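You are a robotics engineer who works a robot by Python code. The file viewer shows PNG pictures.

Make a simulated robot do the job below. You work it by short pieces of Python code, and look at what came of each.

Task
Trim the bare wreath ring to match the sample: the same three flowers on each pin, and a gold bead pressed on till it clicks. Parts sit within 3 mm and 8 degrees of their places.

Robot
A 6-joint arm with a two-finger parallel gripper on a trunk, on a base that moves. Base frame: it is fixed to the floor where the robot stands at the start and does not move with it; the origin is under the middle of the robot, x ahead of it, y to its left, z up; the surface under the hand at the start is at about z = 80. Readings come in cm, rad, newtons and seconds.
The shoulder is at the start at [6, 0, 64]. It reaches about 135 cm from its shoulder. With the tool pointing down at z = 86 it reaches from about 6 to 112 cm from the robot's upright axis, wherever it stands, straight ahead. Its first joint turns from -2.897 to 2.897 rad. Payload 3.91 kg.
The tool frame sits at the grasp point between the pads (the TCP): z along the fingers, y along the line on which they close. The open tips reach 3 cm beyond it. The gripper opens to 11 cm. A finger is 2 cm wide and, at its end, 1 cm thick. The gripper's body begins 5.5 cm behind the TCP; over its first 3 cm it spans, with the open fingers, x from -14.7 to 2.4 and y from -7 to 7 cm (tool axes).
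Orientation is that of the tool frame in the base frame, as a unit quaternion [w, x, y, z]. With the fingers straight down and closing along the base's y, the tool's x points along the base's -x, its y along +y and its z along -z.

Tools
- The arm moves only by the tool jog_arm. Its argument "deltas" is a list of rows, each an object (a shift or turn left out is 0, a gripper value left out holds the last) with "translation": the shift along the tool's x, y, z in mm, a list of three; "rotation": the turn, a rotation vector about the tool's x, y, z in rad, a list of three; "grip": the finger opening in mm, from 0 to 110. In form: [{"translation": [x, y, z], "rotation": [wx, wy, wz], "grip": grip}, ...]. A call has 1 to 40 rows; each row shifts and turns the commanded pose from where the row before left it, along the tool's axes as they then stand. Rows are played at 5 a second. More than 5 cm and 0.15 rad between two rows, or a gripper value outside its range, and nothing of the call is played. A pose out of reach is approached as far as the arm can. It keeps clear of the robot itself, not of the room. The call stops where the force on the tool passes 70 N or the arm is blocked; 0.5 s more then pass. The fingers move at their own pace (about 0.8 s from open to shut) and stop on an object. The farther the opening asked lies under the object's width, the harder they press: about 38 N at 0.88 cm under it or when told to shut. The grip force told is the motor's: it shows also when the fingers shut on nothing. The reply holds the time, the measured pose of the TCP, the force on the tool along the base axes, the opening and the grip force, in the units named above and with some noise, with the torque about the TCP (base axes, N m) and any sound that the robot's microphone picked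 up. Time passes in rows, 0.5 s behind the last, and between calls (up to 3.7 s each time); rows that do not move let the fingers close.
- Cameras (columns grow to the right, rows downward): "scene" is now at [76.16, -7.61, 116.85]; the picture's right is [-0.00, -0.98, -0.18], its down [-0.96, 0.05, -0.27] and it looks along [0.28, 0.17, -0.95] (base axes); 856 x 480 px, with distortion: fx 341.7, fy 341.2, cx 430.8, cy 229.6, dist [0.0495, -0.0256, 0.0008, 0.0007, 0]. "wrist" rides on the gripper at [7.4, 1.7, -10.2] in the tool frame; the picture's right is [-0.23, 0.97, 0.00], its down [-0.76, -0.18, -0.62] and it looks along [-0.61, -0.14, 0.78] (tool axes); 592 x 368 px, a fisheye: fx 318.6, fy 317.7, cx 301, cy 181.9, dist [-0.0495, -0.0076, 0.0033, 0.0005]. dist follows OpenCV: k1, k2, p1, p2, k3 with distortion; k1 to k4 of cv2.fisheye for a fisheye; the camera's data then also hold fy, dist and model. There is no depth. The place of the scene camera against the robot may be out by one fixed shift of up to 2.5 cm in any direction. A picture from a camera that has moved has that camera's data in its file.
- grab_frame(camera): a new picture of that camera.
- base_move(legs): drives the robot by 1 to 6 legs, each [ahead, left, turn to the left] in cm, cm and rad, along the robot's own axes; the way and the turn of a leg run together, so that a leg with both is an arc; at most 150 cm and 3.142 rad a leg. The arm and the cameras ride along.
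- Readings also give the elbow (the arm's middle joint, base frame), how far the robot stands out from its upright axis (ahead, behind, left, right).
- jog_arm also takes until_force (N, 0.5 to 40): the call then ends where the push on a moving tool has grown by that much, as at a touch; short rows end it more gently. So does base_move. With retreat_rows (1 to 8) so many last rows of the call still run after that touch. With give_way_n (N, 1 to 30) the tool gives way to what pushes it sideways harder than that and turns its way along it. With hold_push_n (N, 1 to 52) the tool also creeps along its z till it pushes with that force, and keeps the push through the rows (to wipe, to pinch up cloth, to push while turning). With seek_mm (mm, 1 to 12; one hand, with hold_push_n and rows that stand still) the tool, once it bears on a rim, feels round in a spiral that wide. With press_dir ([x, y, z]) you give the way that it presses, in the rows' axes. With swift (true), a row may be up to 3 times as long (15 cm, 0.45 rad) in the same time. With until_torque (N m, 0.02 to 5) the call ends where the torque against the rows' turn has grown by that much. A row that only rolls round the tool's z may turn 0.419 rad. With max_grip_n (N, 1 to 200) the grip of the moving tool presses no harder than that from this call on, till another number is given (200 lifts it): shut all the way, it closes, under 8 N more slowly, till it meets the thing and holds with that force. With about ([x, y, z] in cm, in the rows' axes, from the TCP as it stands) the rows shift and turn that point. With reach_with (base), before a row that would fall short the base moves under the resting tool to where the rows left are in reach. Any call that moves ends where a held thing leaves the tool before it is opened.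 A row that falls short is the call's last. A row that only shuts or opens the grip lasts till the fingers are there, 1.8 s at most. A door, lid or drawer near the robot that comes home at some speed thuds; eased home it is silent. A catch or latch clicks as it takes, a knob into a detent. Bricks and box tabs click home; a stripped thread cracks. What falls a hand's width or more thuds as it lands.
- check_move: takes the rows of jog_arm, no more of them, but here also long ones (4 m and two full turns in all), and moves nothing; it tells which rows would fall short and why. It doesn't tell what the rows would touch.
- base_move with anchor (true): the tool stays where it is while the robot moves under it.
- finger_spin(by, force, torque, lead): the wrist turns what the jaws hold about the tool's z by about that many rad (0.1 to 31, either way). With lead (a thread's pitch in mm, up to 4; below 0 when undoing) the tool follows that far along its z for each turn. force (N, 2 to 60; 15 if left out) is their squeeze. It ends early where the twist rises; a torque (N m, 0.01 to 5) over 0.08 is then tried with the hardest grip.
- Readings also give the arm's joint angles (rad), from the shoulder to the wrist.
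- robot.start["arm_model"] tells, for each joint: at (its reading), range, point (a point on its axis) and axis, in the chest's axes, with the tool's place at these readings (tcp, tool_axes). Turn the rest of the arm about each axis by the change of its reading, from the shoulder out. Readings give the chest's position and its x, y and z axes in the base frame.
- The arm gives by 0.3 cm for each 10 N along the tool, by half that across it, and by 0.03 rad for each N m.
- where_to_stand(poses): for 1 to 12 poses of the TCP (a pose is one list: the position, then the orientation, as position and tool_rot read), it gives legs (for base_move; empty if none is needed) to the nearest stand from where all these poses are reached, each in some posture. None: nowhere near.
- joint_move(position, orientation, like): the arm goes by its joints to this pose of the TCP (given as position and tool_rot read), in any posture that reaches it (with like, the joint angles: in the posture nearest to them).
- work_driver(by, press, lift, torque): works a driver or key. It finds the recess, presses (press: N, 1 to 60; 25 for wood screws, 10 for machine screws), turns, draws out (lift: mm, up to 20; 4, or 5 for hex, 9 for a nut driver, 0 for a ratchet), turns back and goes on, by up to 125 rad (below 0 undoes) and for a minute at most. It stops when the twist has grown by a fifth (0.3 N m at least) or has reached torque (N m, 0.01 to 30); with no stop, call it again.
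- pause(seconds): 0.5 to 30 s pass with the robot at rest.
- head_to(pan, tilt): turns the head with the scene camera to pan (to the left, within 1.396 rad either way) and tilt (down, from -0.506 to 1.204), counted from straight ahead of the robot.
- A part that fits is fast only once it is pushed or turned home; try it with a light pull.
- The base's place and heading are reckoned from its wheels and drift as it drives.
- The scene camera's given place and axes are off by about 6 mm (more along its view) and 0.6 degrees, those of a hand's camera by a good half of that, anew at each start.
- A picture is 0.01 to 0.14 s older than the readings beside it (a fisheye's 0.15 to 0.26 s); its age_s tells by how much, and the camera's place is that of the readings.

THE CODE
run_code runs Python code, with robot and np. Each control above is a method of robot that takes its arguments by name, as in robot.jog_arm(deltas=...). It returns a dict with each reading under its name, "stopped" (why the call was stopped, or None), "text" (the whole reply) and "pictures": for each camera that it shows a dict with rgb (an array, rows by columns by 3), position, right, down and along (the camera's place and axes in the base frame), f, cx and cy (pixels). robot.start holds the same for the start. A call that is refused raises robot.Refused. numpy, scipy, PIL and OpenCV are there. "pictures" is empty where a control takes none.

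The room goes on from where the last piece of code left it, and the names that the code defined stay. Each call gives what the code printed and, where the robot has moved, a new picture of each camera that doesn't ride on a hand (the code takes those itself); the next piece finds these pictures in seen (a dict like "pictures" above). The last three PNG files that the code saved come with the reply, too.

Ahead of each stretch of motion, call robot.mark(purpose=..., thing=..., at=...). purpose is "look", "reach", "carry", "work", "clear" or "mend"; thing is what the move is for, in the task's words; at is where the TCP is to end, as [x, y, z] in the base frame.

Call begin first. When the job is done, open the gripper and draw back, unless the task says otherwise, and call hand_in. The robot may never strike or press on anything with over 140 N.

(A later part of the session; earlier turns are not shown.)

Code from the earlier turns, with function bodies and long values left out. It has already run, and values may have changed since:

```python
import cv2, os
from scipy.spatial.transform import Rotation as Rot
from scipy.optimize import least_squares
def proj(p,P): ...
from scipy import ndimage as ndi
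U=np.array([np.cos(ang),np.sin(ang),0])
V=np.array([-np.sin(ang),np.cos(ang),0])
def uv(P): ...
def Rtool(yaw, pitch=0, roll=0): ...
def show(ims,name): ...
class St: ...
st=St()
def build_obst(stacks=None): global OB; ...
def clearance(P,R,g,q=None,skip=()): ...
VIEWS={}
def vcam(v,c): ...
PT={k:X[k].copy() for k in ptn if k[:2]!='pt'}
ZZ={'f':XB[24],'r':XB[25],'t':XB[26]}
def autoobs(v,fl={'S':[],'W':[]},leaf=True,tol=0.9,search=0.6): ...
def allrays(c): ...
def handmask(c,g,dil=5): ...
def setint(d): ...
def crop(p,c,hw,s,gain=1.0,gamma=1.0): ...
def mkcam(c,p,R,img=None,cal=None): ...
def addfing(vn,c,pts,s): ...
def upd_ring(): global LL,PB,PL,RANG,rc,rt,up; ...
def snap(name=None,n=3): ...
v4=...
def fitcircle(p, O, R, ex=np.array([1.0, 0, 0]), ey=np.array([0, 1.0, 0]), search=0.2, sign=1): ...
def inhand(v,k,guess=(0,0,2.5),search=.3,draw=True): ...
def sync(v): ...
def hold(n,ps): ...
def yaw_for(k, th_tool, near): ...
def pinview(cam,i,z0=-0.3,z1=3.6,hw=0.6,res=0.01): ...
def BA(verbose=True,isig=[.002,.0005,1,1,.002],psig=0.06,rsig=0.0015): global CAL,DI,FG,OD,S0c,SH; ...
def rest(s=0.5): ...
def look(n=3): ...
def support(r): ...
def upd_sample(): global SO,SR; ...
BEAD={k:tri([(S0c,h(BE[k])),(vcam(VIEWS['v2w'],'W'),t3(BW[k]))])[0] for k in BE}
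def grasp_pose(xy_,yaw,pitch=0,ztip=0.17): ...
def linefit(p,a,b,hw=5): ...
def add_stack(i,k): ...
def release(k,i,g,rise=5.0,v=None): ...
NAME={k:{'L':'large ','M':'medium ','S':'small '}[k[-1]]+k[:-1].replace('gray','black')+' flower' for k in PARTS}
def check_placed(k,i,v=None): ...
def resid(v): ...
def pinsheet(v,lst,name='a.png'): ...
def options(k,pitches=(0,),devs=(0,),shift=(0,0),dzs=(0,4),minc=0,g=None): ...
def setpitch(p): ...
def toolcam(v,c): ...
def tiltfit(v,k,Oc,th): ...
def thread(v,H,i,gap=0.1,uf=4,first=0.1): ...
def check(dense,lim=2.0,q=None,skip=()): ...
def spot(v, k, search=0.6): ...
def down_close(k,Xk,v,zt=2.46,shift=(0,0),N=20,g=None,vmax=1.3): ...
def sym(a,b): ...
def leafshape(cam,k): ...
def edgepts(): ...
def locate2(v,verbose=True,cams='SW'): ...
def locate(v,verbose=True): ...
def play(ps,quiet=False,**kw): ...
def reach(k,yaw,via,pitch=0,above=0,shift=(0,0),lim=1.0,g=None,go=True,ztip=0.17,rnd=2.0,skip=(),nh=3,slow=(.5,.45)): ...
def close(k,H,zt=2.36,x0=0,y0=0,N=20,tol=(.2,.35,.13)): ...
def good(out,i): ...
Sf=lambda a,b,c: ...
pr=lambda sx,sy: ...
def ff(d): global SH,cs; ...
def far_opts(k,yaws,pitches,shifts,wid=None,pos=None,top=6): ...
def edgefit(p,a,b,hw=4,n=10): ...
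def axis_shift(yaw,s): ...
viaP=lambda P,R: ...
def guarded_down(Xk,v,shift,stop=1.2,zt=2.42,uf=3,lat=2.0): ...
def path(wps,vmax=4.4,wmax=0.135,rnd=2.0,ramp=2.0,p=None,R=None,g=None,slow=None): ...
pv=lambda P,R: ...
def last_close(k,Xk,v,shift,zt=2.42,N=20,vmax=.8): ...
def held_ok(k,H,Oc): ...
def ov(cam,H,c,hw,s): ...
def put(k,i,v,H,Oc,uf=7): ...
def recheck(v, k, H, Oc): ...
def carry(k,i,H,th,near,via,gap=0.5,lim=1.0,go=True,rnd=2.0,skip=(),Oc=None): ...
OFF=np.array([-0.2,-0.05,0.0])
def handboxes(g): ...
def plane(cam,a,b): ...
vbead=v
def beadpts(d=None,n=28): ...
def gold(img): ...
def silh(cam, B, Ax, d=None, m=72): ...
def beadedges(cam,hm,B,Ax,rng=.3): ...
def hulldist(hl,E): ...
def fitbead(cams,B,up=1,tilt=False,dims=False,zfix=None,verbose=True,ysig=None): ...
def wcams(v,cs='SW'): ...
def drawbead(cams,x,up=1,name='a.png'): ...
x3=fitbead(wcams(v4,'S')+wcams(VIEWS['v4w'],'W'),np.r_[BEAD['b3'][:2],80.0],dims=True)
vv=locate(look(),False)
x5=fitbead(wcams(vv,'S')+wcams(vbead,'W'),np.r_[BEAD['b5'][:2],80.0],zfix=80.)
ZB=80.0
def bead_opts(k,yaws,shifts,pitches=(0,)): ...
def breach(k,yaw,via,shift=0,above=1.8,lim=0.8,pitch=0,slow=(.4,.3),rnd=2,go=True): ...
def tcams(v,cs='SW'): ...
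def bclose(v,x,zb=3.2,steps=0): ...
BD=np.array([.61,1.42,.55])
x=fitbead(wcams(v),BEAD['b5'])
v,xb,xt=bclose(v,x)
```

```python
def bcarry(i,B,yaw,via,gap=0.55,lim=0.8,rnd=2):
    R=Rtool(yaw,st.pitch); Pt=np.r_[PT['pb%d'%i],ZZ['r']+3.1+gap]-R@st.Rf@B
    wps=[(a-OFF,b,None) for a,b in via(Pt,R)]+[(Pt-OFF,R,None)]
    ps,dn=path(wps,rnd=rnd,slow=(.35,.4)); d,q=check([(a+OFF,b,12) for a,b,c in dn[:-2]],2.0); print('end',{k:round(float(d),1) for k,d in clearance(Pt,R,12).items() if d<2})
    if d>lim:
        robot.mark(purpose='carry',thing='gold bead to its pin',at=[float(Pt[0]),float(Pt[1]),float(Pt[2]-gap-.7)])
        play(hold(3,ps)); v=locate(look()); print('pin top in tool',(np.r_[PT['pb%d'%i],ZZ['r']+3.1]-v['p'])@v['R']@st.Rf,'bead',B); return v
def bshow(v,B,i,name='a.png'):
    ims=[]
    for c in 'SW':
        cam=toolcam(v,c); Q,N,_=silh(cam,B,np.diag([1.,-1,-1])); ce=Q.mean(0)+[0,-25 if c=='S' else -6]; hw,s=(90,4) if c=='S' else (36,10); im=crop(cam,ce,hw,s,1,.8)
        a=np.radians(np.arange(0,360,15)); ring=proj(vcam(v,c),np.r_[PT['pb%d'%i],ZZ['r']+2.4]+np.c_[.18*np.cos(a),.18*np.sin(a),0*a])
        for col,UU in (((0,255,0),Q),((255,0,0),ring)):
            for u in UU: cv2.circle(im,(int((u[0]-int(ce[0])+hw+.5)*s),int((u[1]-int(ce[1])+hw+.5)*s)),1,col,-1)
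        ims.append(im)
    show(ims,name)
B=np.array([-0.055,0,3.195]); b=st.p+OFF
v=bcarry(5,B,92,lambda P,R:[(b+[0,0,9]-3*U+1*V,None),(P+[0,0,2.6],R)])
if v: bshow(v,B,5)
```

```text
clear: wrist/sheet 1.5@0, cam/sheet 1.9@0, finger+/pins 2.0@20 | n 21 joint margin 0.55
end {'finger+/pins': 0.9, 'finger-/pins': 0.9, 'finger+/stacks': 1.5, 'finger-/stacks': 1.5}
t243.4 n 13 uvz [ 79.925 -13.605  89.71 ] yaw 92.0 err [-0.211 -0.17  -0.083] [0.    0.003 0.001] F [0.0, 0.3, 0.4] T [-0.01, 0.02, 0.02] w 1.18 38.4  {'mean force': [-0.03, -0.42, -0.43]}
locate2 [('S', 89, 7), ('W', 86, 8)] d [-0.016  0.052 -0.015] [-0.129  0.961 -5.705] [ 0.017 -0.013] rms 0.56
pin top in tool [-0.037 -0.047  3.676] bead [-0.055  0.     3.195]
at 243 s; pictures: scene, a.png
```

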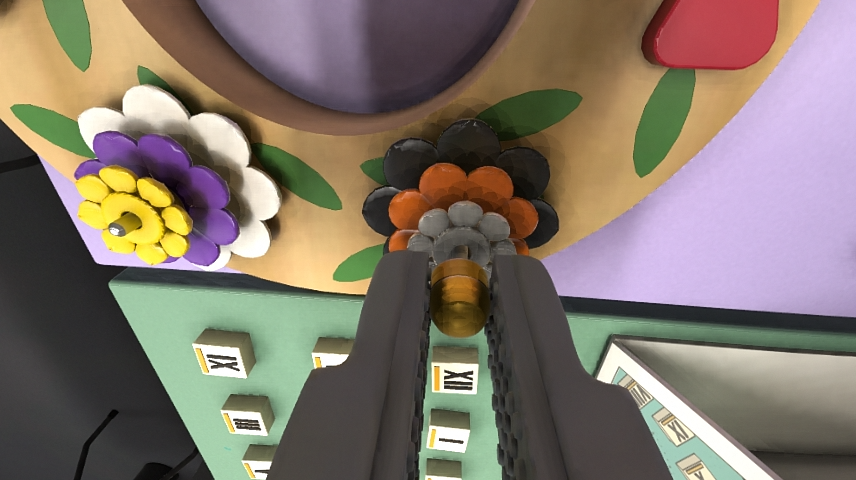

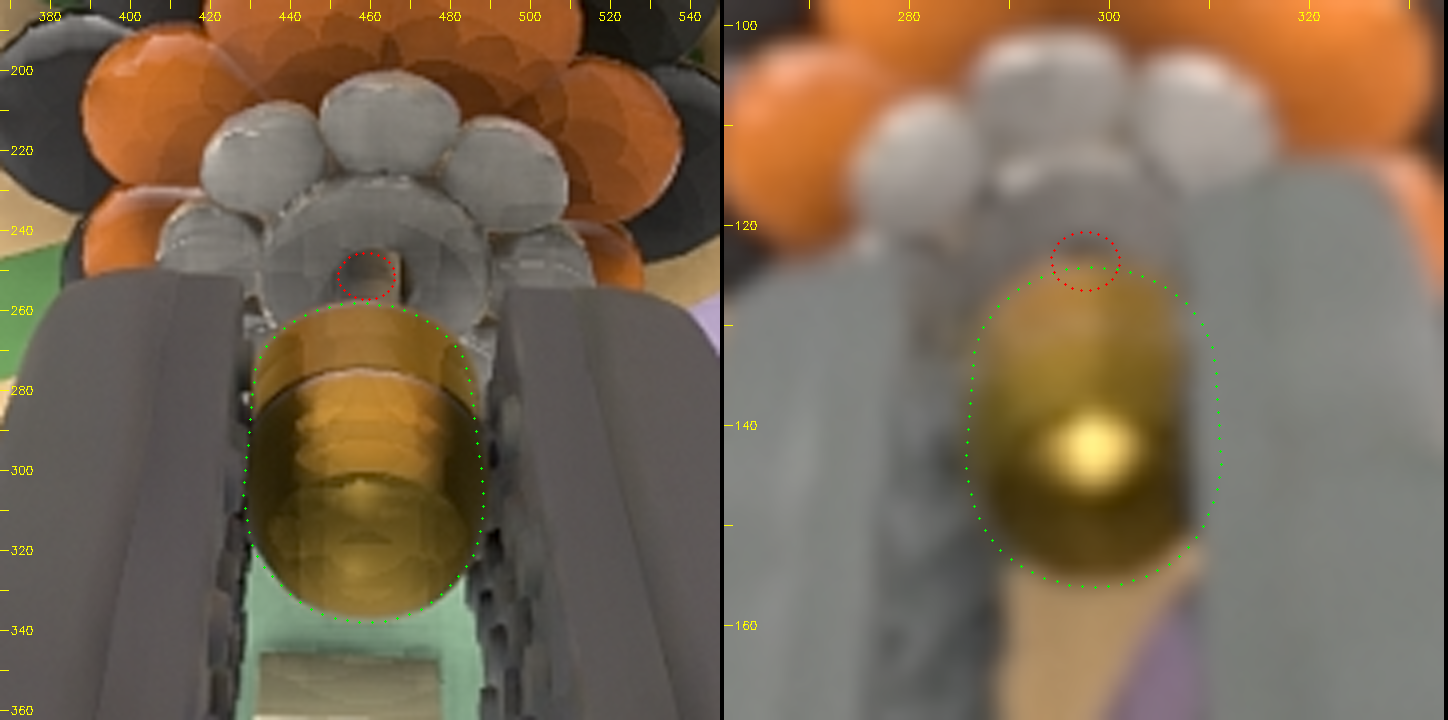

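```python
def bstate(i,B,fit=True):
    v=locate(look(),False); bb=v['p']+v['R']@st.Rf@B; print('bead foot over small flower %.2f'%(bb[2]-ZZ['r']-2.4),'side',bb[:2]-PT['pb%d'%i]); return v
def benter(v,B,i,uf=6,extra=0.05):
    bb=v['p']+v['R']@st.Rf@B; d=np.r_[PT['pb%d'%i],ZZ['r']+2.4-extra]-bb; print('d',d)
    P0=st.p+np.r_[d[:2],-.1]; n=int(np.ceil((-d[2]-.1)/.16)); ps=[(P0,st.R,st.g)]+[(P0+[0,0,(d[2]+.1)*(j+1)/n],st.R,st.g) for j in range(n)]
    robot.mark(purpose='work',thing='press the gold bead onto its pin',at=[float(a) for a in v['p']+d])
    r=play(hold(2,ps),until_force=uf); return r
r=benter(v,B,5); print(r['text']); v=bstate(5,B); bshow(v,B,5)
```

```text
d [ 0.042 -0.024 -1.231]
t246.1 n 11 uvz [ 80.033 -13.584  88.76 ] yaw 91.9 err [-0.143 -0.145 -0.001] [ 0.003  0.003 -0.002] F [-0.3, 1.9, 0.3] T [0.05, -0.01, -0.02] w 1.18 38.2 stopped in row 11: the force on the tool changed by as much as was asked; the commanded pose now lies on the row's line, as far along as the tool got {'mean force': [0.26, 2.1, 5.31], 'heard': 'snap'}
time: 246.1
position: [76.07, -28.34, 88.76]
tool_rot: [0.0, -0.65, 0.76, 0.002]
contact_force: [-0.3, 1.9, 0.3]
mean force: [0.26, 2.1, 5.31]
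ft_torque: [0.05, -0.01, -0.02]
grip_width: 1.18
grasp_force: 38.2
joint angles: [0.625, -0.141, 0.0, 2.053, 0.002, 1.23, -2.03]
elbow: [32.3, 2.52, 123.46]
joints allow a turn about the tool's z of: [4.887, -0.873]
robot x, y, heading: [29.15, -0.31, 0.017]
stands out: [53.0, 30.5, 30.5, 38.6]
chest position: [35.48, 0.13, 63.87]
chest axes: [[0.9999, 0.0128, -0.002], [-0.0128, 0.9999, 0.0006], [0.002, -0.0006, 1.0]]
head pan, tilt: [0.061, 0.529]
heard: snap
stopped in row 11: the force on the tool changed by as much as was asked; the commanded pose now lies on the row's line, as far along as the tool got
bead foot over small flower 0.19 side [-0.018  0.008]
at 246 s; pictures: scene, a.png
```

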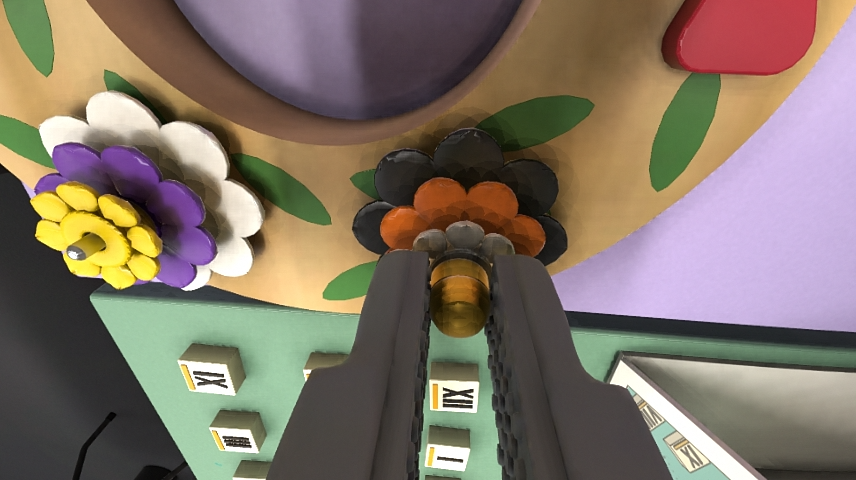

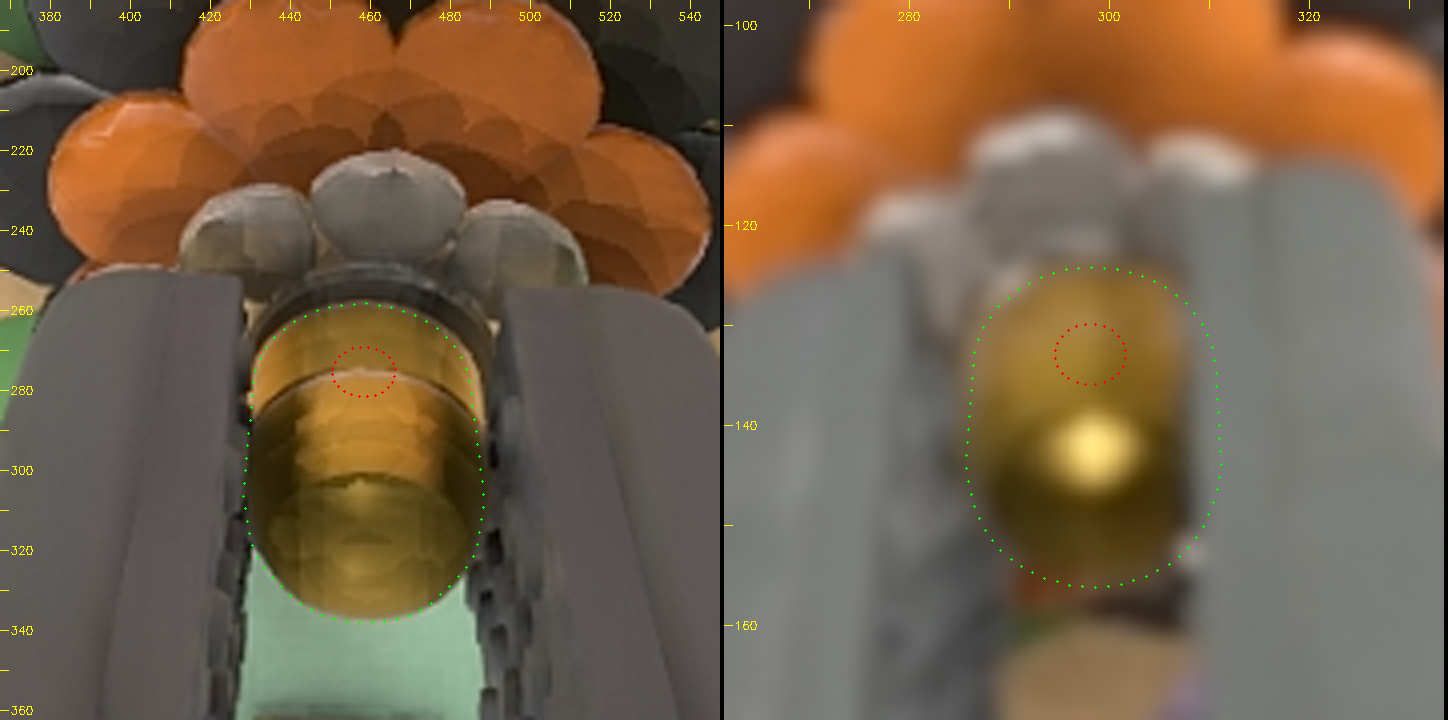

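```python
print(st.r['text'])
v=bstate(5,B); bshow(v,B,5)
```

```text
time: 246.1
position: [76.07, -28.34, 88.76]
tool_rot: [0.0, -0.65, 0.76, 0.002]
contact_force: [-0.3, 1.9, 0.3]
mean force: [0.26, 2.1, 5.31]
ft_torque: [0.05, -0.01, -0.02]
grip_width: 1.18
grasp_force: 38.2
joint angles: [0.625, -0.141, 0.0, 2.053, 0.002, 1.23, -2.03]
elbow: [32.3, 2.52, 123.46]
joints allow a turn about the tool's z of: [4.887, -0.873]
robot x, y, heading: [29.15, -0.31, 0.017]
stands out: [53.0, 30.5, 30.5, 38.6]
chest position: [35.48, 0.13, 63.87]
chest axes: [[0.9999, 0.0128, -0.002], [-0.0128, 0.9999, 0.0006], [0.002, -0.0006, 1.0]]
head pan, tilt: [0.061, 0.529]
heard: snap
stopped in row 11: the force on the tool changed by as much as was asked; the commanded pose now lies on the row's line, as far along as the tool got
bead foot over small flower 0.19 side [-0.018  0.007]
at 246 s; pictures: a.png
```

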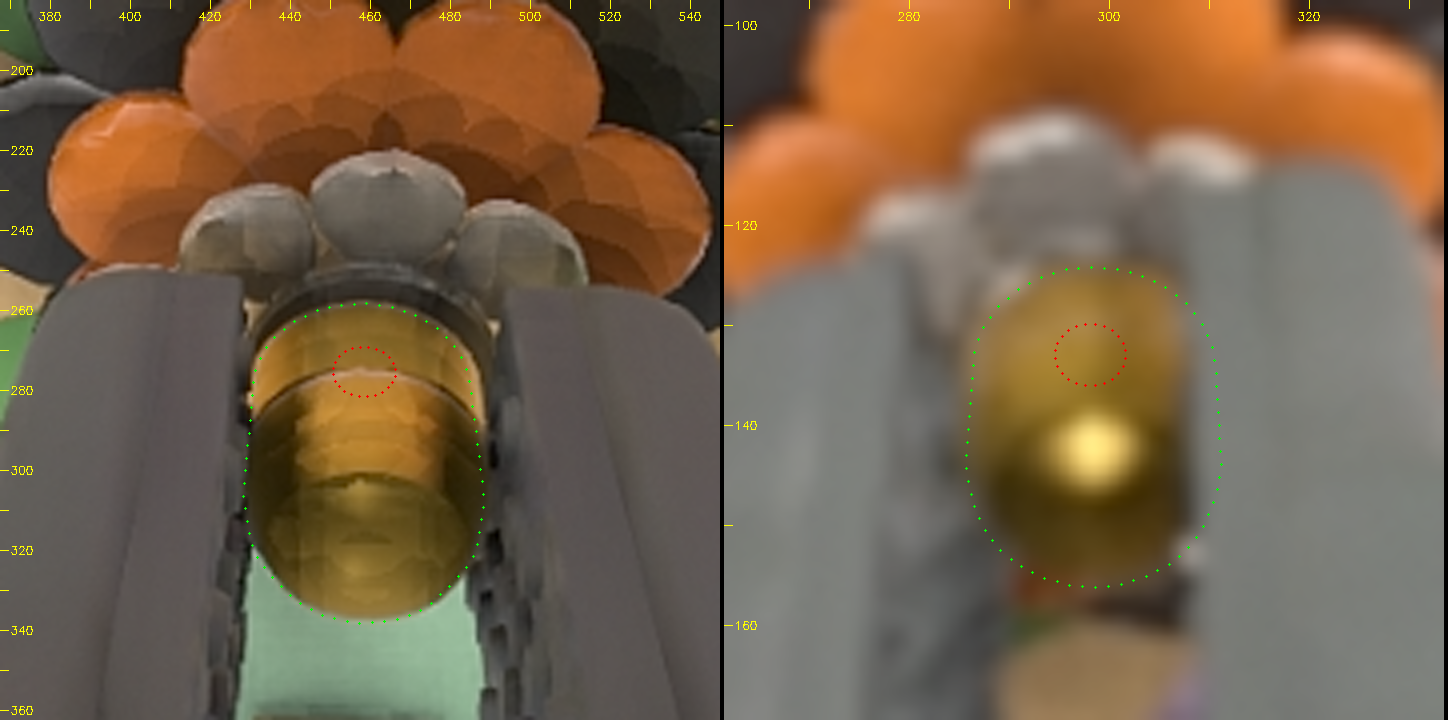

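```python
robot.mark(purpose='work',thing='press the gold bead home',at=[float(a) for a in st.mp-[0,0,.2]])
P0=st.p.copy()
ps=[(P0-[0,0,z],st.R,st.g) for z in (.12,.24,.36,.48)]
r=play(hold(3,ps),until_force=16); print(r['text'])
v=bstate(5,B); bshow(v,B,5)
```

```text
t247.6 n 7 uvz [ 80.043 -13.582  88.75 ] yaw 92.0 err [-0.133 -0.145  0.469] [0.002 0.004 0.001] F [-3.0, 2.2, 14.3] T [0.08, 0.11, -0.01] w 1.18 38.3  {'mean force': [-2.21, 2.39, 12.61]}
time: 247.6
position: [76.08, -28.34, 88.75]
tool_rot: [-0.001, -0.651, 0.759, 0.002]
contact_force: [-3.0, 2.2, 14.3]
mean force: [-2.21, 2.39, 12.61]
ft_torque: [0.08, 0.11, -0.01]
grip_width: 1.18
grasp_force: 38.3
joint angles: [0.623, -0.138, 0.0, 2.051, 0.0, 1.232, -2.028]
elbow: [32.41, 2.33, 123.31]
joints allow a turn about the tool's z of: [4.887, -0.873]
robot x, y, heading: [29.15, -0.31, 0.017]
stands out: [53.1, 30.5, 30.5, 38.6]
chest position: [35.43, 0.15, 63.87]
chest axes: [[0.9999, 0.0127, -0.0012], [-0.0127, 0.9999, 0.0003], [0.0012, -0.0003, 1.0]]
head pan, tilt: [0.061, 0.529]
bead foot over small flower 0.18 side [-0.014  0.006]
at 248 s; pictures: scene, a.png
```

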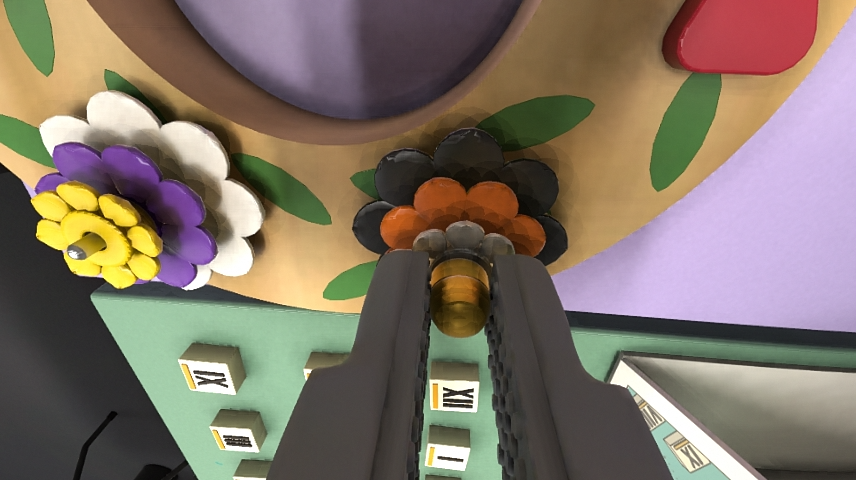

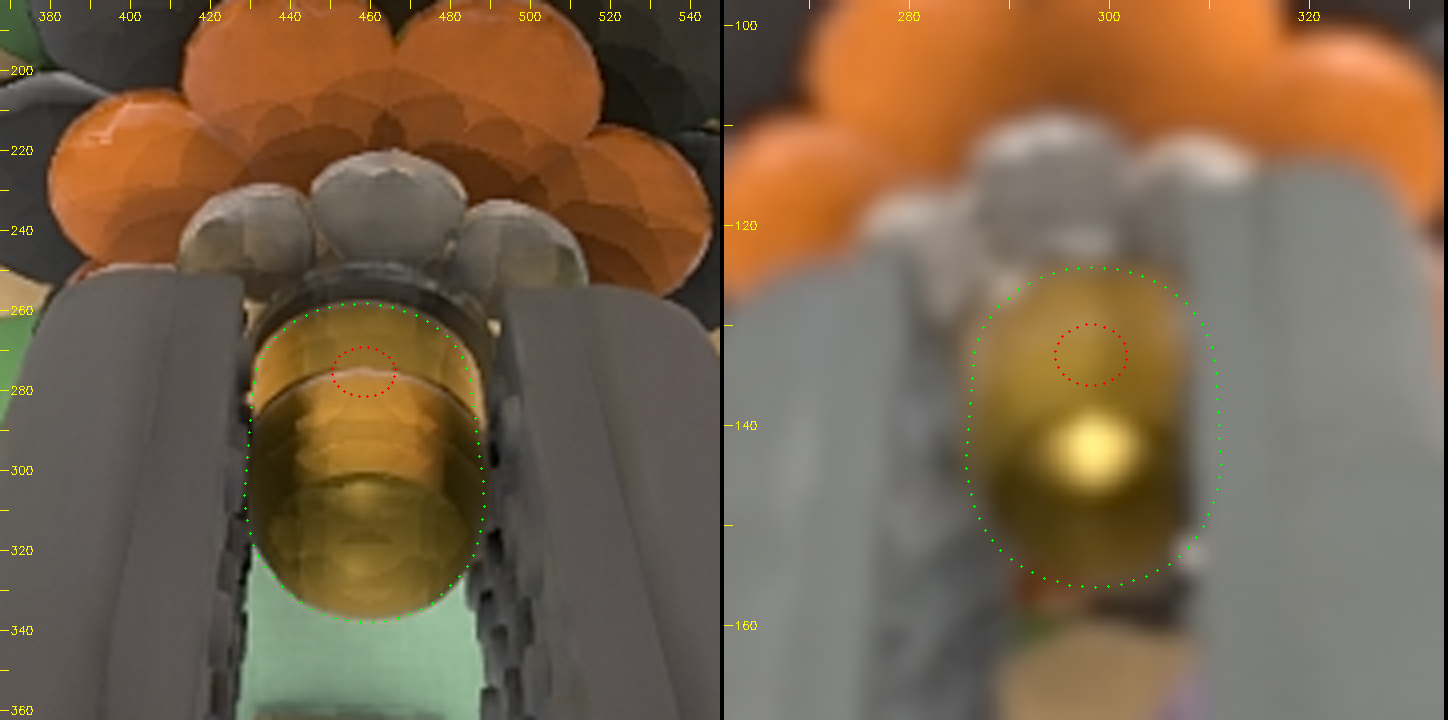

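```python
robot.mark(purpose='work',thing='check the gold bead with a light pull',at=[float(a) for a in st.mp+[0,0,.12]])
ps=[(P0+[0,0,z],st.R,st.g) for z in (-.2,0.,.13)]
r=play(hold(4,ps)); print(r['text'])
v=bstate(5,B); print(v['p']-v['p0']); bshow(v,B,5)
```

```text
t249.1 n 7 uvz [ 80.062 -13.578  88.76 ] yaw 92.2 err [-0.113 -0.145 -0.131] [0.002 0.001 0.004] F [0.6, 0.7, -4.6] T [0.03, -0.04, -0.02] w 1.18 37.4  {'mean force': [-0.08, 1.49, -2.18]}
time: 249.1
position: [76.1, -28.34, 88.76]
tool_rot: [0.0, -0.652, 0.758, 0.001]
contact_force: [0.6, 0.7, -4.6]
mean force: [-0.08, 1.49, -2.18]
ft_torque: [0.03, -0.04, -0.02]
grip_width: 1.18
grasp_force: 37.4
joint angles: [0.625, -0.141, 0.0, 2.053, 0.002, 1.23, -2.03]
elbow: [32.2, 2.14, 123.37]
joints allow a turn about the tool's z of: [4.887, -0.873]
robot x, y, heading: [29.16, -0.31, 0.017]
stands out: [53.0, 30.5, 30.5, 38.6]
chest position: [35.5, 0.12, 63.86]
chest axes: [[0.9999, 0.0128, -0.0021], [-0.0128, 0.9999, 0.0007], [0.0021, -0.0007, 1.0]]
head pan, tilt: [0.061, 0.529]
bead foot over small flower 0.19 side [-0.017  0.01 ]
[-0.078  0.082 -0.011]
at 249 s; pictures: scene, a.png
```

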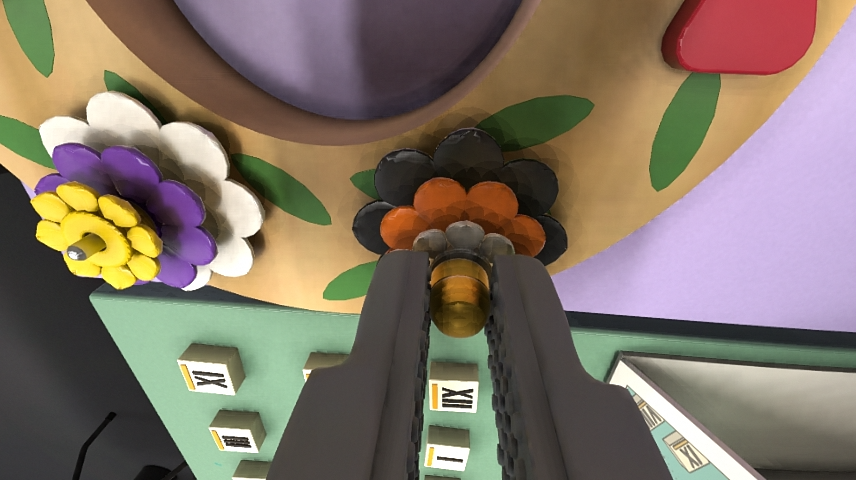

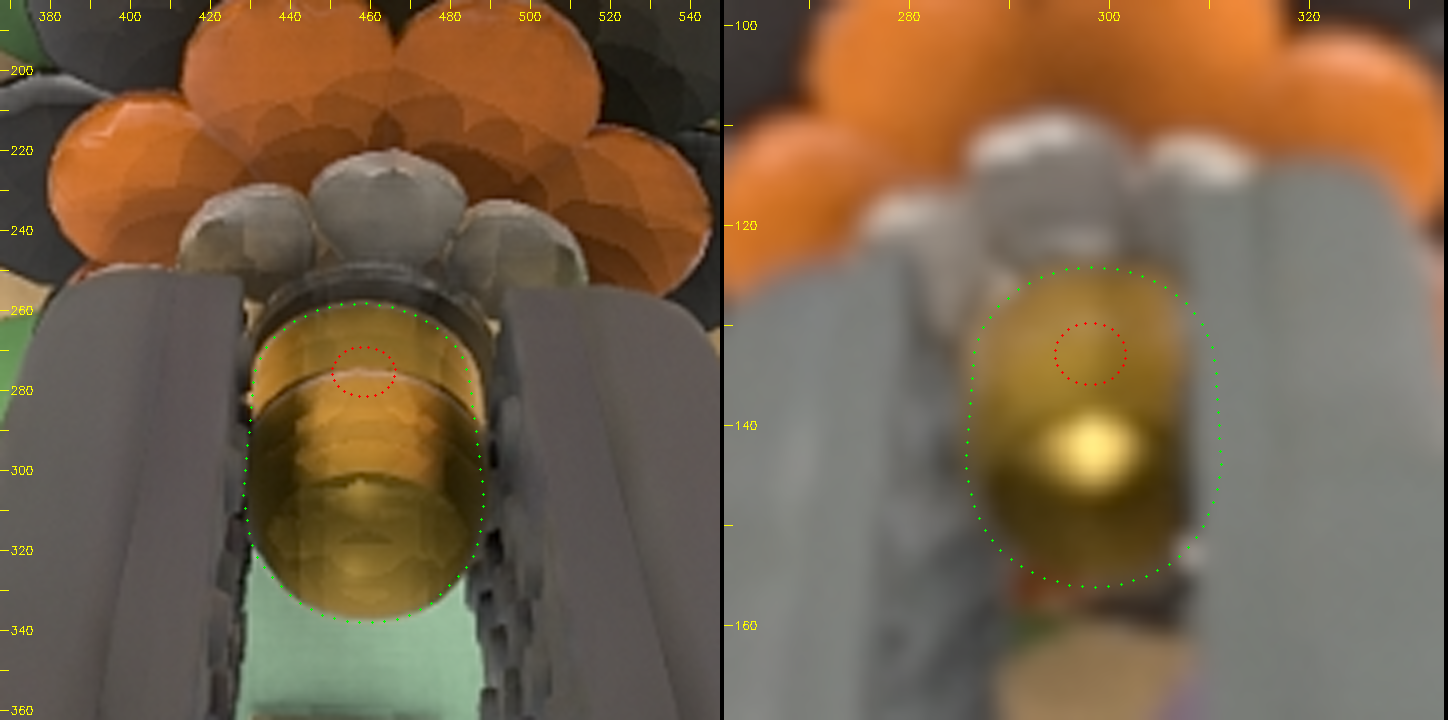

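```python
bead_opts('b4',[50,60,70,80,90,100,110],[0,.5],[0,5,10])
bead_opts('b4',[50,60,70,80,90,100,110],[0],[0])
bead_opts('b4',[50,60,70,80,90,100,110],[0],[5])
print(handboxes(20)); print(list(OB))
```

```text
b4
   60/10/s0.5: neck/wall 1.48 headup/wall 1.95 wrist/sheet 2.40
   70/10/s0.5: cam/sheet 1.48 wrist/sheet 2.89 headup/wall 3.30
   60/5/s0.5: wrist/sheet 1.19 cam/sheet 2.10 neck/wall 2.27
   70/5/s0.5: cam/sheet 1.15 wrist/sheet 1.62 body/sheet 3.27
   60/10/s0.0: neck/wall 1.06 headup/wall 1.52 cam/sheet 1.96
b4
   70/0/s0.0: wrist/sheet 0.10 cam/sheet 0.39 body/sheet 1.96
   60/0/s0.0: wrist/sheet -0.17 body/sheet 0.98 cam/sheet 1.36
   50/0/s0.0: wrist/sheet -0.19 body/sheet 0.24 neck/wall 1.48
   80/0/s0.0: cam/sheet -0.30 wrist/sheet 0.62 forearm/sheet 2.65
   90/0/s0.0: cam/sheet -1.07 wrist/sheet 1.30 forearm/sheet 2.65
b4
   60/5/s0.0: wrist/sheet 0.94 cam/sheet 1.64 neck/wall 1.84
   70/5/s0.0: cam/sheet 0.69 wrist/sheet 1.41 body/sheet 3.26
   50/5/s0.0: neck/wall 0.41 wrist/sheet 0.67 body/sheet 1.29
   80/5/s0.0: cam/sheet -0.06 wrist/sheet 1.97 forearm/sheet 4.19
   90/5/s0.0: cam/sheet -0.81 wrist/sheet 2.70 rail/sheet 4.34
{'finger+': ([-1, 1.0, 0.8], [1, 2.15, 3]), 'finger-': ([-1, -2.15, 0.8], [1, -1.0, 3]), 'froot+': ([-1.1, 1.0, -7], [1.1, 2.6, 0.8]), 'froot-': ([-1.1, -2.6, -7], [1.1, -1.0, 0.8]), 'rail': ([-2.35, -5.6, -7.5], [2.35, 5.6, -5.55]), 'body': ([-2.2, -6.1, -13], [2.2, 6.1, -7.5]), 'wrist': ([-4.5, -4.5, -25], [4.5, 4.5, -13]), 'cam': ([2.4, 0, -13], [9.15, 3.6, -9.2]), 'headlow': ([-7, -4.8, -8], [-2, 5.8, -2.7]), 'headup': ([-7.5, -5.2, -16.5], [-2, 5.8, -8]), 'neck': ([-11, -3.7, -17], [-2, 3.7, -8])}
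['board', 'sring', 'sstack', 'support', 'sheet', 'wall', 'ring', 'pins', 'stacks']
at 249 s; pictures: none, as the robot has not moved
```

```python
bead_opts('b4',[62,65,68],[0.2,.4],[6,8])
p_sv,g_sv=st.p.copy(),st.g
st.p=st.p+[0,0,3.0]; st.g=24
b=st.p+OFF
breach('b4',65,lambda P,R:[(b+[0,0,.8]+2*U,None),(P+[0,0,6.5]-4*U+1.0*V,R)],shift=.3,pitch=8,go=False)
st.p,st.g=p_sv,g_sv; setpitch(0)
print(uv(st.p))
```

```text
b4
   62/8/s0.4: wrist/sheet 1.94 cam/sheet 2.00 neck/wall 2.07
   62/8/s0.2: cam/sheet 1.82 wrist/sheet 1.87 neck/wall 1.89
   65/8/s0.4: cam/sheet 1.72 wrist/sheet 2.11 neck/wall 2.63
   65/6/s0.4: wrist/sheet 1.58 cam/sheet 1.60 neck/wall 2.90
   65/8/s0.2: cam/sheet 1.54 wrist/sheet 2.05 neck/wall 2.45
clear: cam/sheet 1.6@23 | n 24 joint margin 0.56
[ 80.146 -13.414  88.891]
at 249 s; pictures: none, as the robot has not moved
```

```python
NAME.update({'b%d'%j:'gold bead' for j in range(1,6)})
r=release('b5',5,24,rise=3.0)
b=st.p+OFF
v=breach('b4',64,lambda P,R:[(b+[0,0,.8]+2*U,None),(P+[0,0,6.5]-4*U+1.0*V,R)],shift=.3,pitch=8)
x=fitbead(wcams(v),BEAD['b4']); print(uv(x[:3])); drawbead(wcams(v),x,1)
```

```text
t250.7 n 4 uvz [ 79.908 -13.516  91.91 ] yaw 92.2 err [-0.253 -0.055  0.019] [0.002 0.004 0.004] F [-0.6, -0.3, -0.1] T [0.02, 0.03, 0.02] w 2.38 0.1  
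clear: cam/sheet 1.7@23, finger+/stacks 1.9@0, finger-/stacks 1.9@0 | n 24 joint margin 0.56
t253.7 n 15 uvz [ 96.85  -14.753  84.92 ] yaw 64.2 err [-0.106 -0.012 -0.055] [0.003 0.001 0.003] F [-0.6, -0.2, 0.0] T [0.03, 0.01, -0.04] w 2.89 0.1  {'mean force': [0.09, -0.18, 0.06]}
bead [ 92.338 -33.212  79.887] tilt [ 0. -0.] dims [0.603 1.42  0.55 ] n [72, 72] rms 0.85
[ 96.926 -15.321  79.887]
at 254 s; pictures: scene, a.png
```

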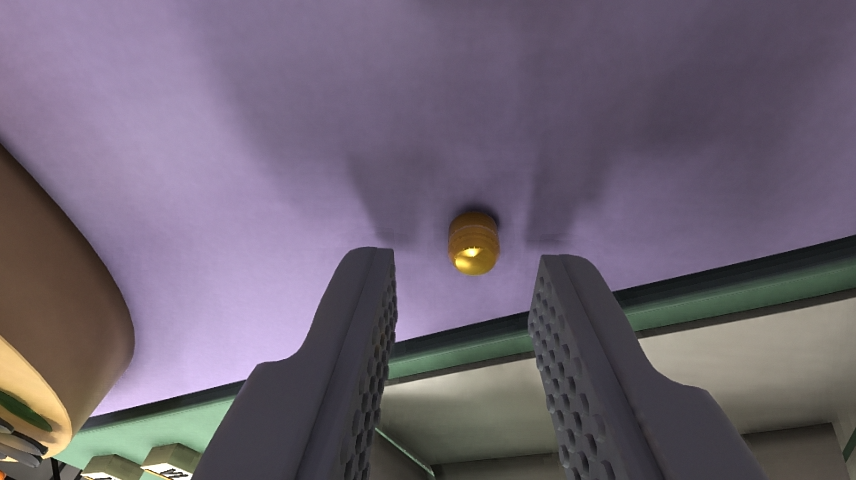

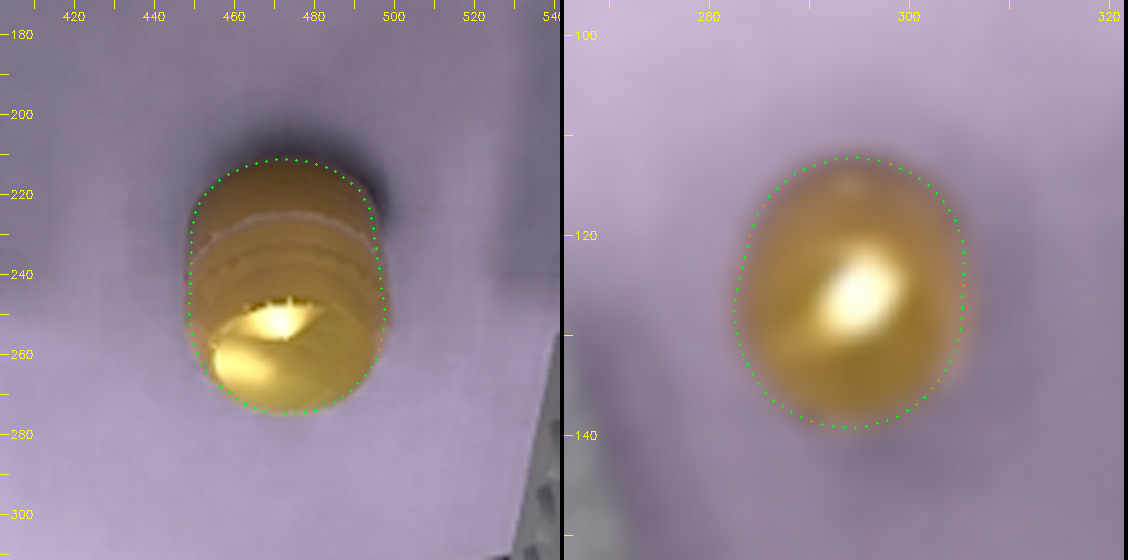

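```python
st.sh=st.sh*0
v,xb,xt=bclose(v,x,steps=0)
```

```text
Traceback (most recent call last):
  File "code121", line 2, in <module>
    v,xb,xt=bclose(v,x,steps=0)
            ~~~~~~^^^^^^^^^^^^^
  File "code111", line 3, in bclose
    des=x[:3]+st.sh[0]*U+st.sh[1]*V-v['R']@np.array([0,0,zb+.95*abs(np.tan(np.radians(st.pitch)))]) if st.pitch==0 else np.r_[x[:2],x[2]+.6]+st.sh[0]*U+st.sh[1]*V-v['R']@np.array([0,0,zb-.6+.6*abs(np.tan(np.radians(st.pitch)))])
                                                                                                                                             ~~~~~^^^
IndexError: tuple index out of range
at 254 s; pictures: none, as the robot has not moved
```

```python
st.sh=(0.,0.)
v,xb,xt=bclose(v,x,steps=0)
```

```text
d [ 0.19  -0.209 -1.782]
t255.2 n 5 uvz [ 97.081 -15.056  83.13 ] yaw 64.2 err [-0.125 -0.144 -0.063] [0.003 0.001 0.003] F [0.3, -0.1, -0.2] T [0.01, -0.04, -0.04] w 1.19 38.2  {'mean force': [-0.06, -0.1, -0.09]}
bead [ 0.309 -0.013  3.201] tilt [ 0. -0.] dims [0.605 1.42  0.55 ] n [55, 23] rms 0.90
bead [ 0.272 -0.008  3.203] tilt [-0.3 -4.1] dims [0.604 1.42  0.55 ] n [55, 24] rms 0.96
at 255 s; pictures: scene, a.png
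```

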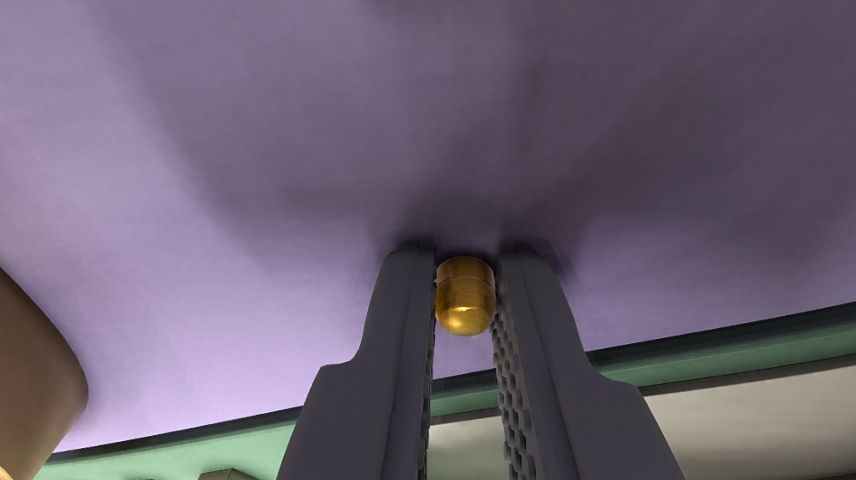

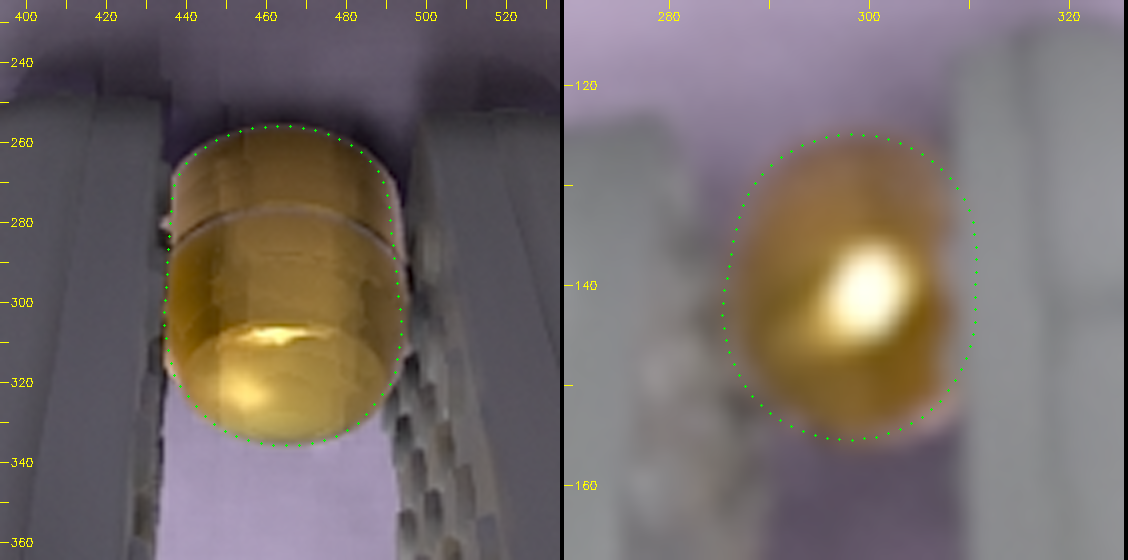

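```python
B=np.r_[xb[0]-.01,0,xb[2]]; b=st.p+OFF
v=bcarry(4,B,75,lambda P,R:[(b+[0,0,9.5]-4*U+.8*V,None),(P+[0,0,3.2]+2*U,R),(P+[0,0,1.8],R)])
bshow(v,B,4)
```

```text
clear: cam/sheet 1.4@0, wrist/sheet 2.0@2 | n 33 joint margin 0.44
end {'finger+/pins': 0.9, 'finger-/pins': 0.9, 'finger+/stacks': 1.4, 'finger-/stacks': 1.4}
t258.5 n 16 uvz [ 71.855 -12.711  89.86 ] yaw 75.0 err [-0.097 -0.041  0.061] [ 0.002  0.001 -0.   ] F [-0.2, 0.5, -0.1] T [-0.02, 0.02, -0.02] w 1.19 37.9  {'mean force': [-0.09, -0.02, -0.04]}
locate2 [('S', 86, 6), ('W', 74, 7)] d [ 0.009  0.066 -0.013] [ 1.261 -0.207 -5.26 ] [ 0.015 -0.011] rms 0.60
pin top in tool [0.386 0.003 3.811] bead [0.299 0.    3.201]
at 259 s; pictures: scene, a.png
```

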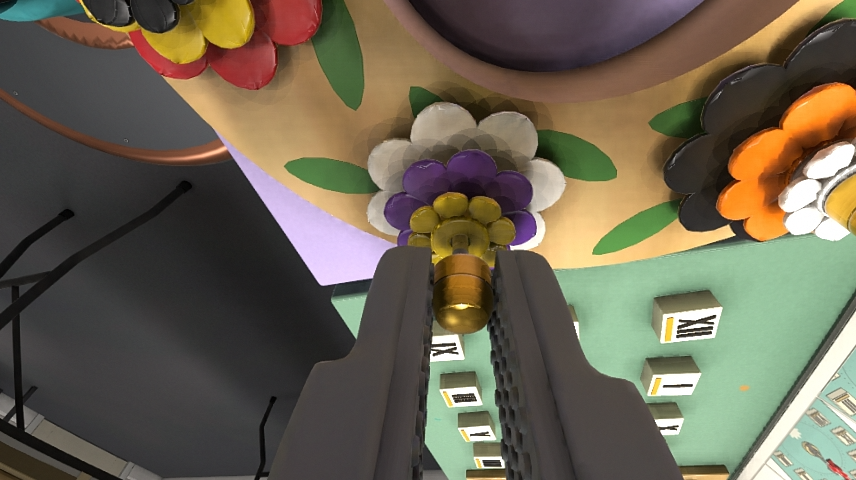

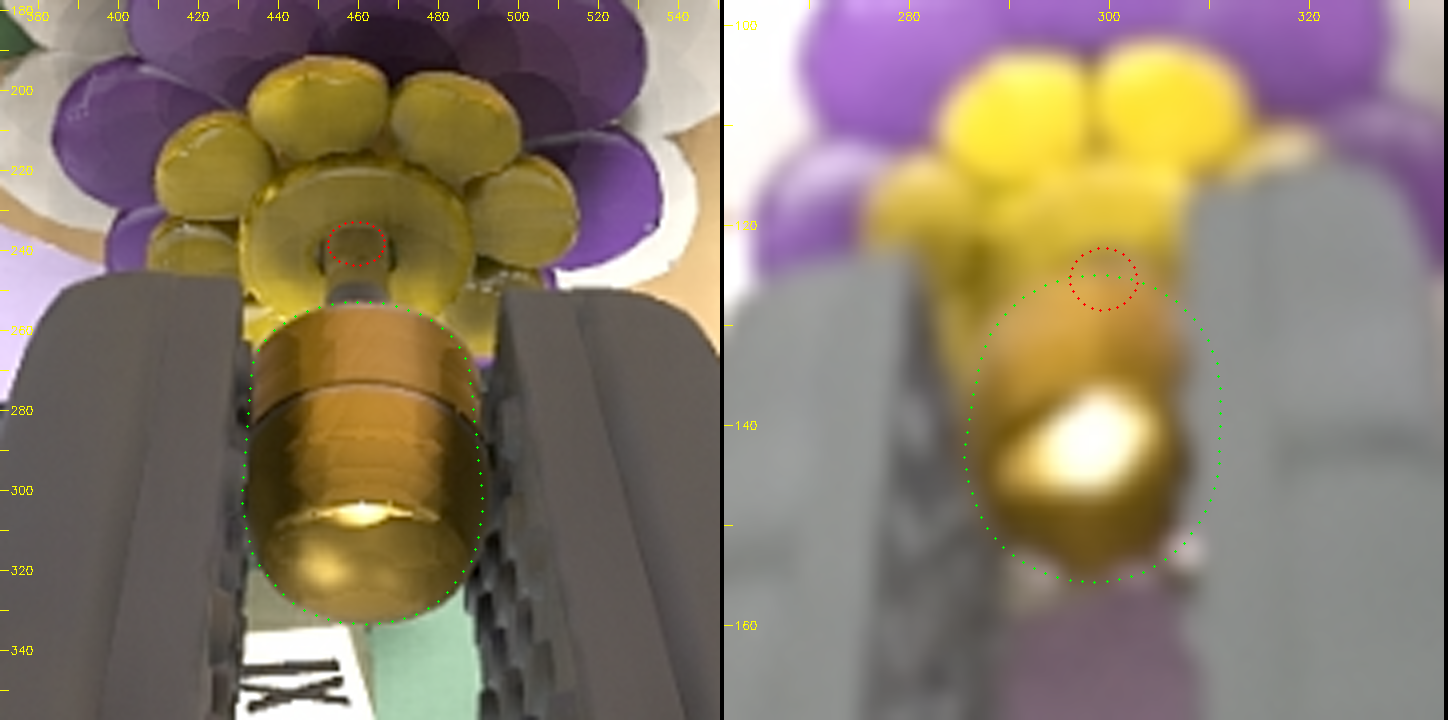

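```python
r=benter(v,B,4,uf=13,extra=0.22); print(r.get('heard'),r.get('mean force'))
v=bstate(4,B); bshow(v,B,4)
```

```text
d [-0.042 -0.074 -1.53 ]
t261.1 n 12 uvz [ 71.614 -12.838  88.8  ] yaw 75.1 err [-0.315 -0.047  0.531] [-0.001 -0.001  0.003] F [-0.5, -1.2, 10.6] T [-0.05, 0.03, -0.01] w 1.19 37.7  {'mean force': [0.21, -0.34, 10.86], 'heard': 'snap'}
snap [0.21, -0.34, 10.86]
bead foot over small flower 0.16 side [-0.015  0.01 ]
at 261 s; pictures: scene, a.png
```

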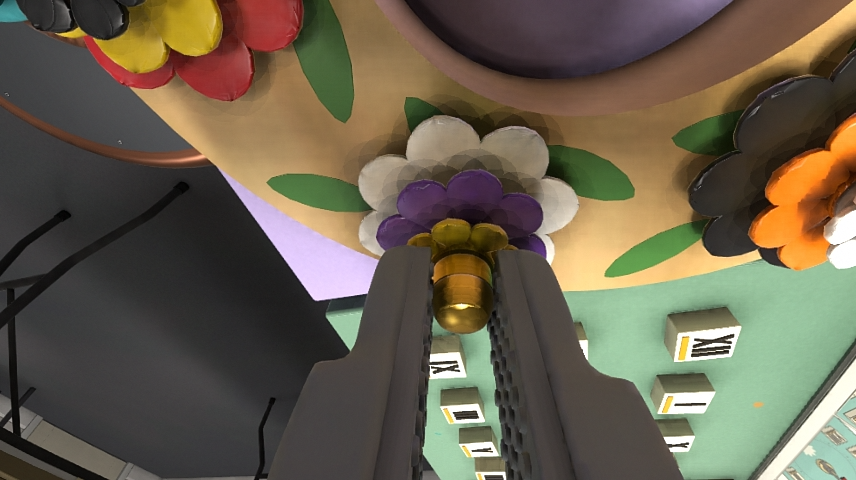

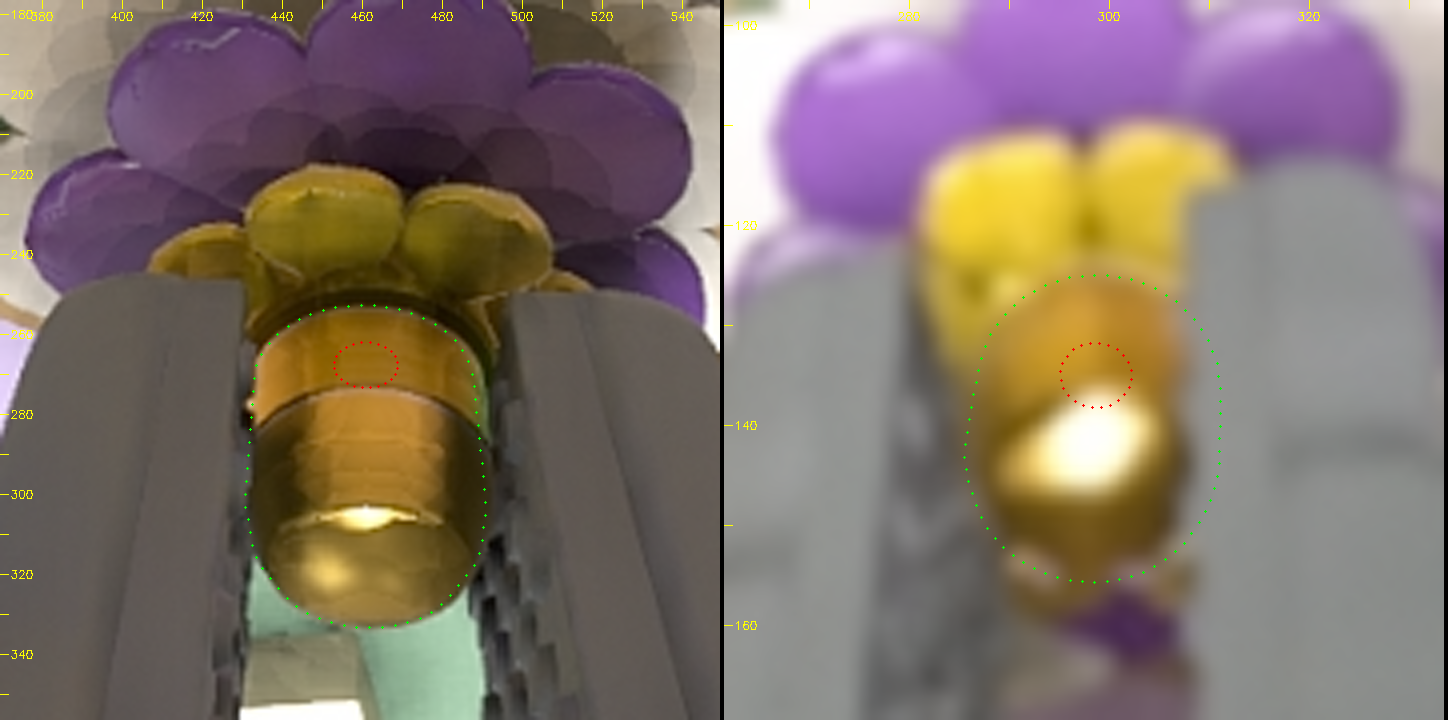

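```python
def bpull(i,B,lift=0.11):
    z0=st.mp[2]; robot.mark(purpose='work',thing='check the gold bead with a light pull',at=[float(a) for a in st.mp+[0,0,.1]])
    zs=np.linspace(st.p[2],z0+lift,4)[1:]
    r=play(hold(4,[(np.r_[st.p[:2],z],st.R,st.g) for z in zs])); print('rose %.2f'%(st.mp[2]-z0)); return bstate(i,B)
v=bpull(4,B)
bead_opts('b3',[80,85,90,95,100],[1.8,2.2,2.6,3.0],[0,8])
```

```text
t262.6 n 7 uvz [ 71.776 -12.726  88.85 ] yaw 75.0 err [-0.135  0.033 -0.06 ] [ 0.002  0.001 -0.   ] F [0.8, 0.3, -4.9] T [0.02, 0.02, 0.0] w 1.19 37.9  {'mean force': [0.21, -0.13, -3.08]}
rose 0.05
bead foot over small flower 0.16 side [-0.01   0.017]
b3
   90/0/s3.0: body/wall 1.01 froot-/wall 1.49 rail/wall 1.51
   90/8/s3.0: body/wall 1.01 froot-/wall 1.49 rail/wall 1.51
   95/8/s3.0: body/wall 0.96 rail/wall 1.42 froot-/wall 1.43
   100/8/s3.0: body/wall 0.93 rail/wall 1.34 froot-/wall 1.38
   85/0/s3.0: body/wall 0.84 headup/wall 1.27 rail/wall 1.32
at 263 s; pictures: scene
```

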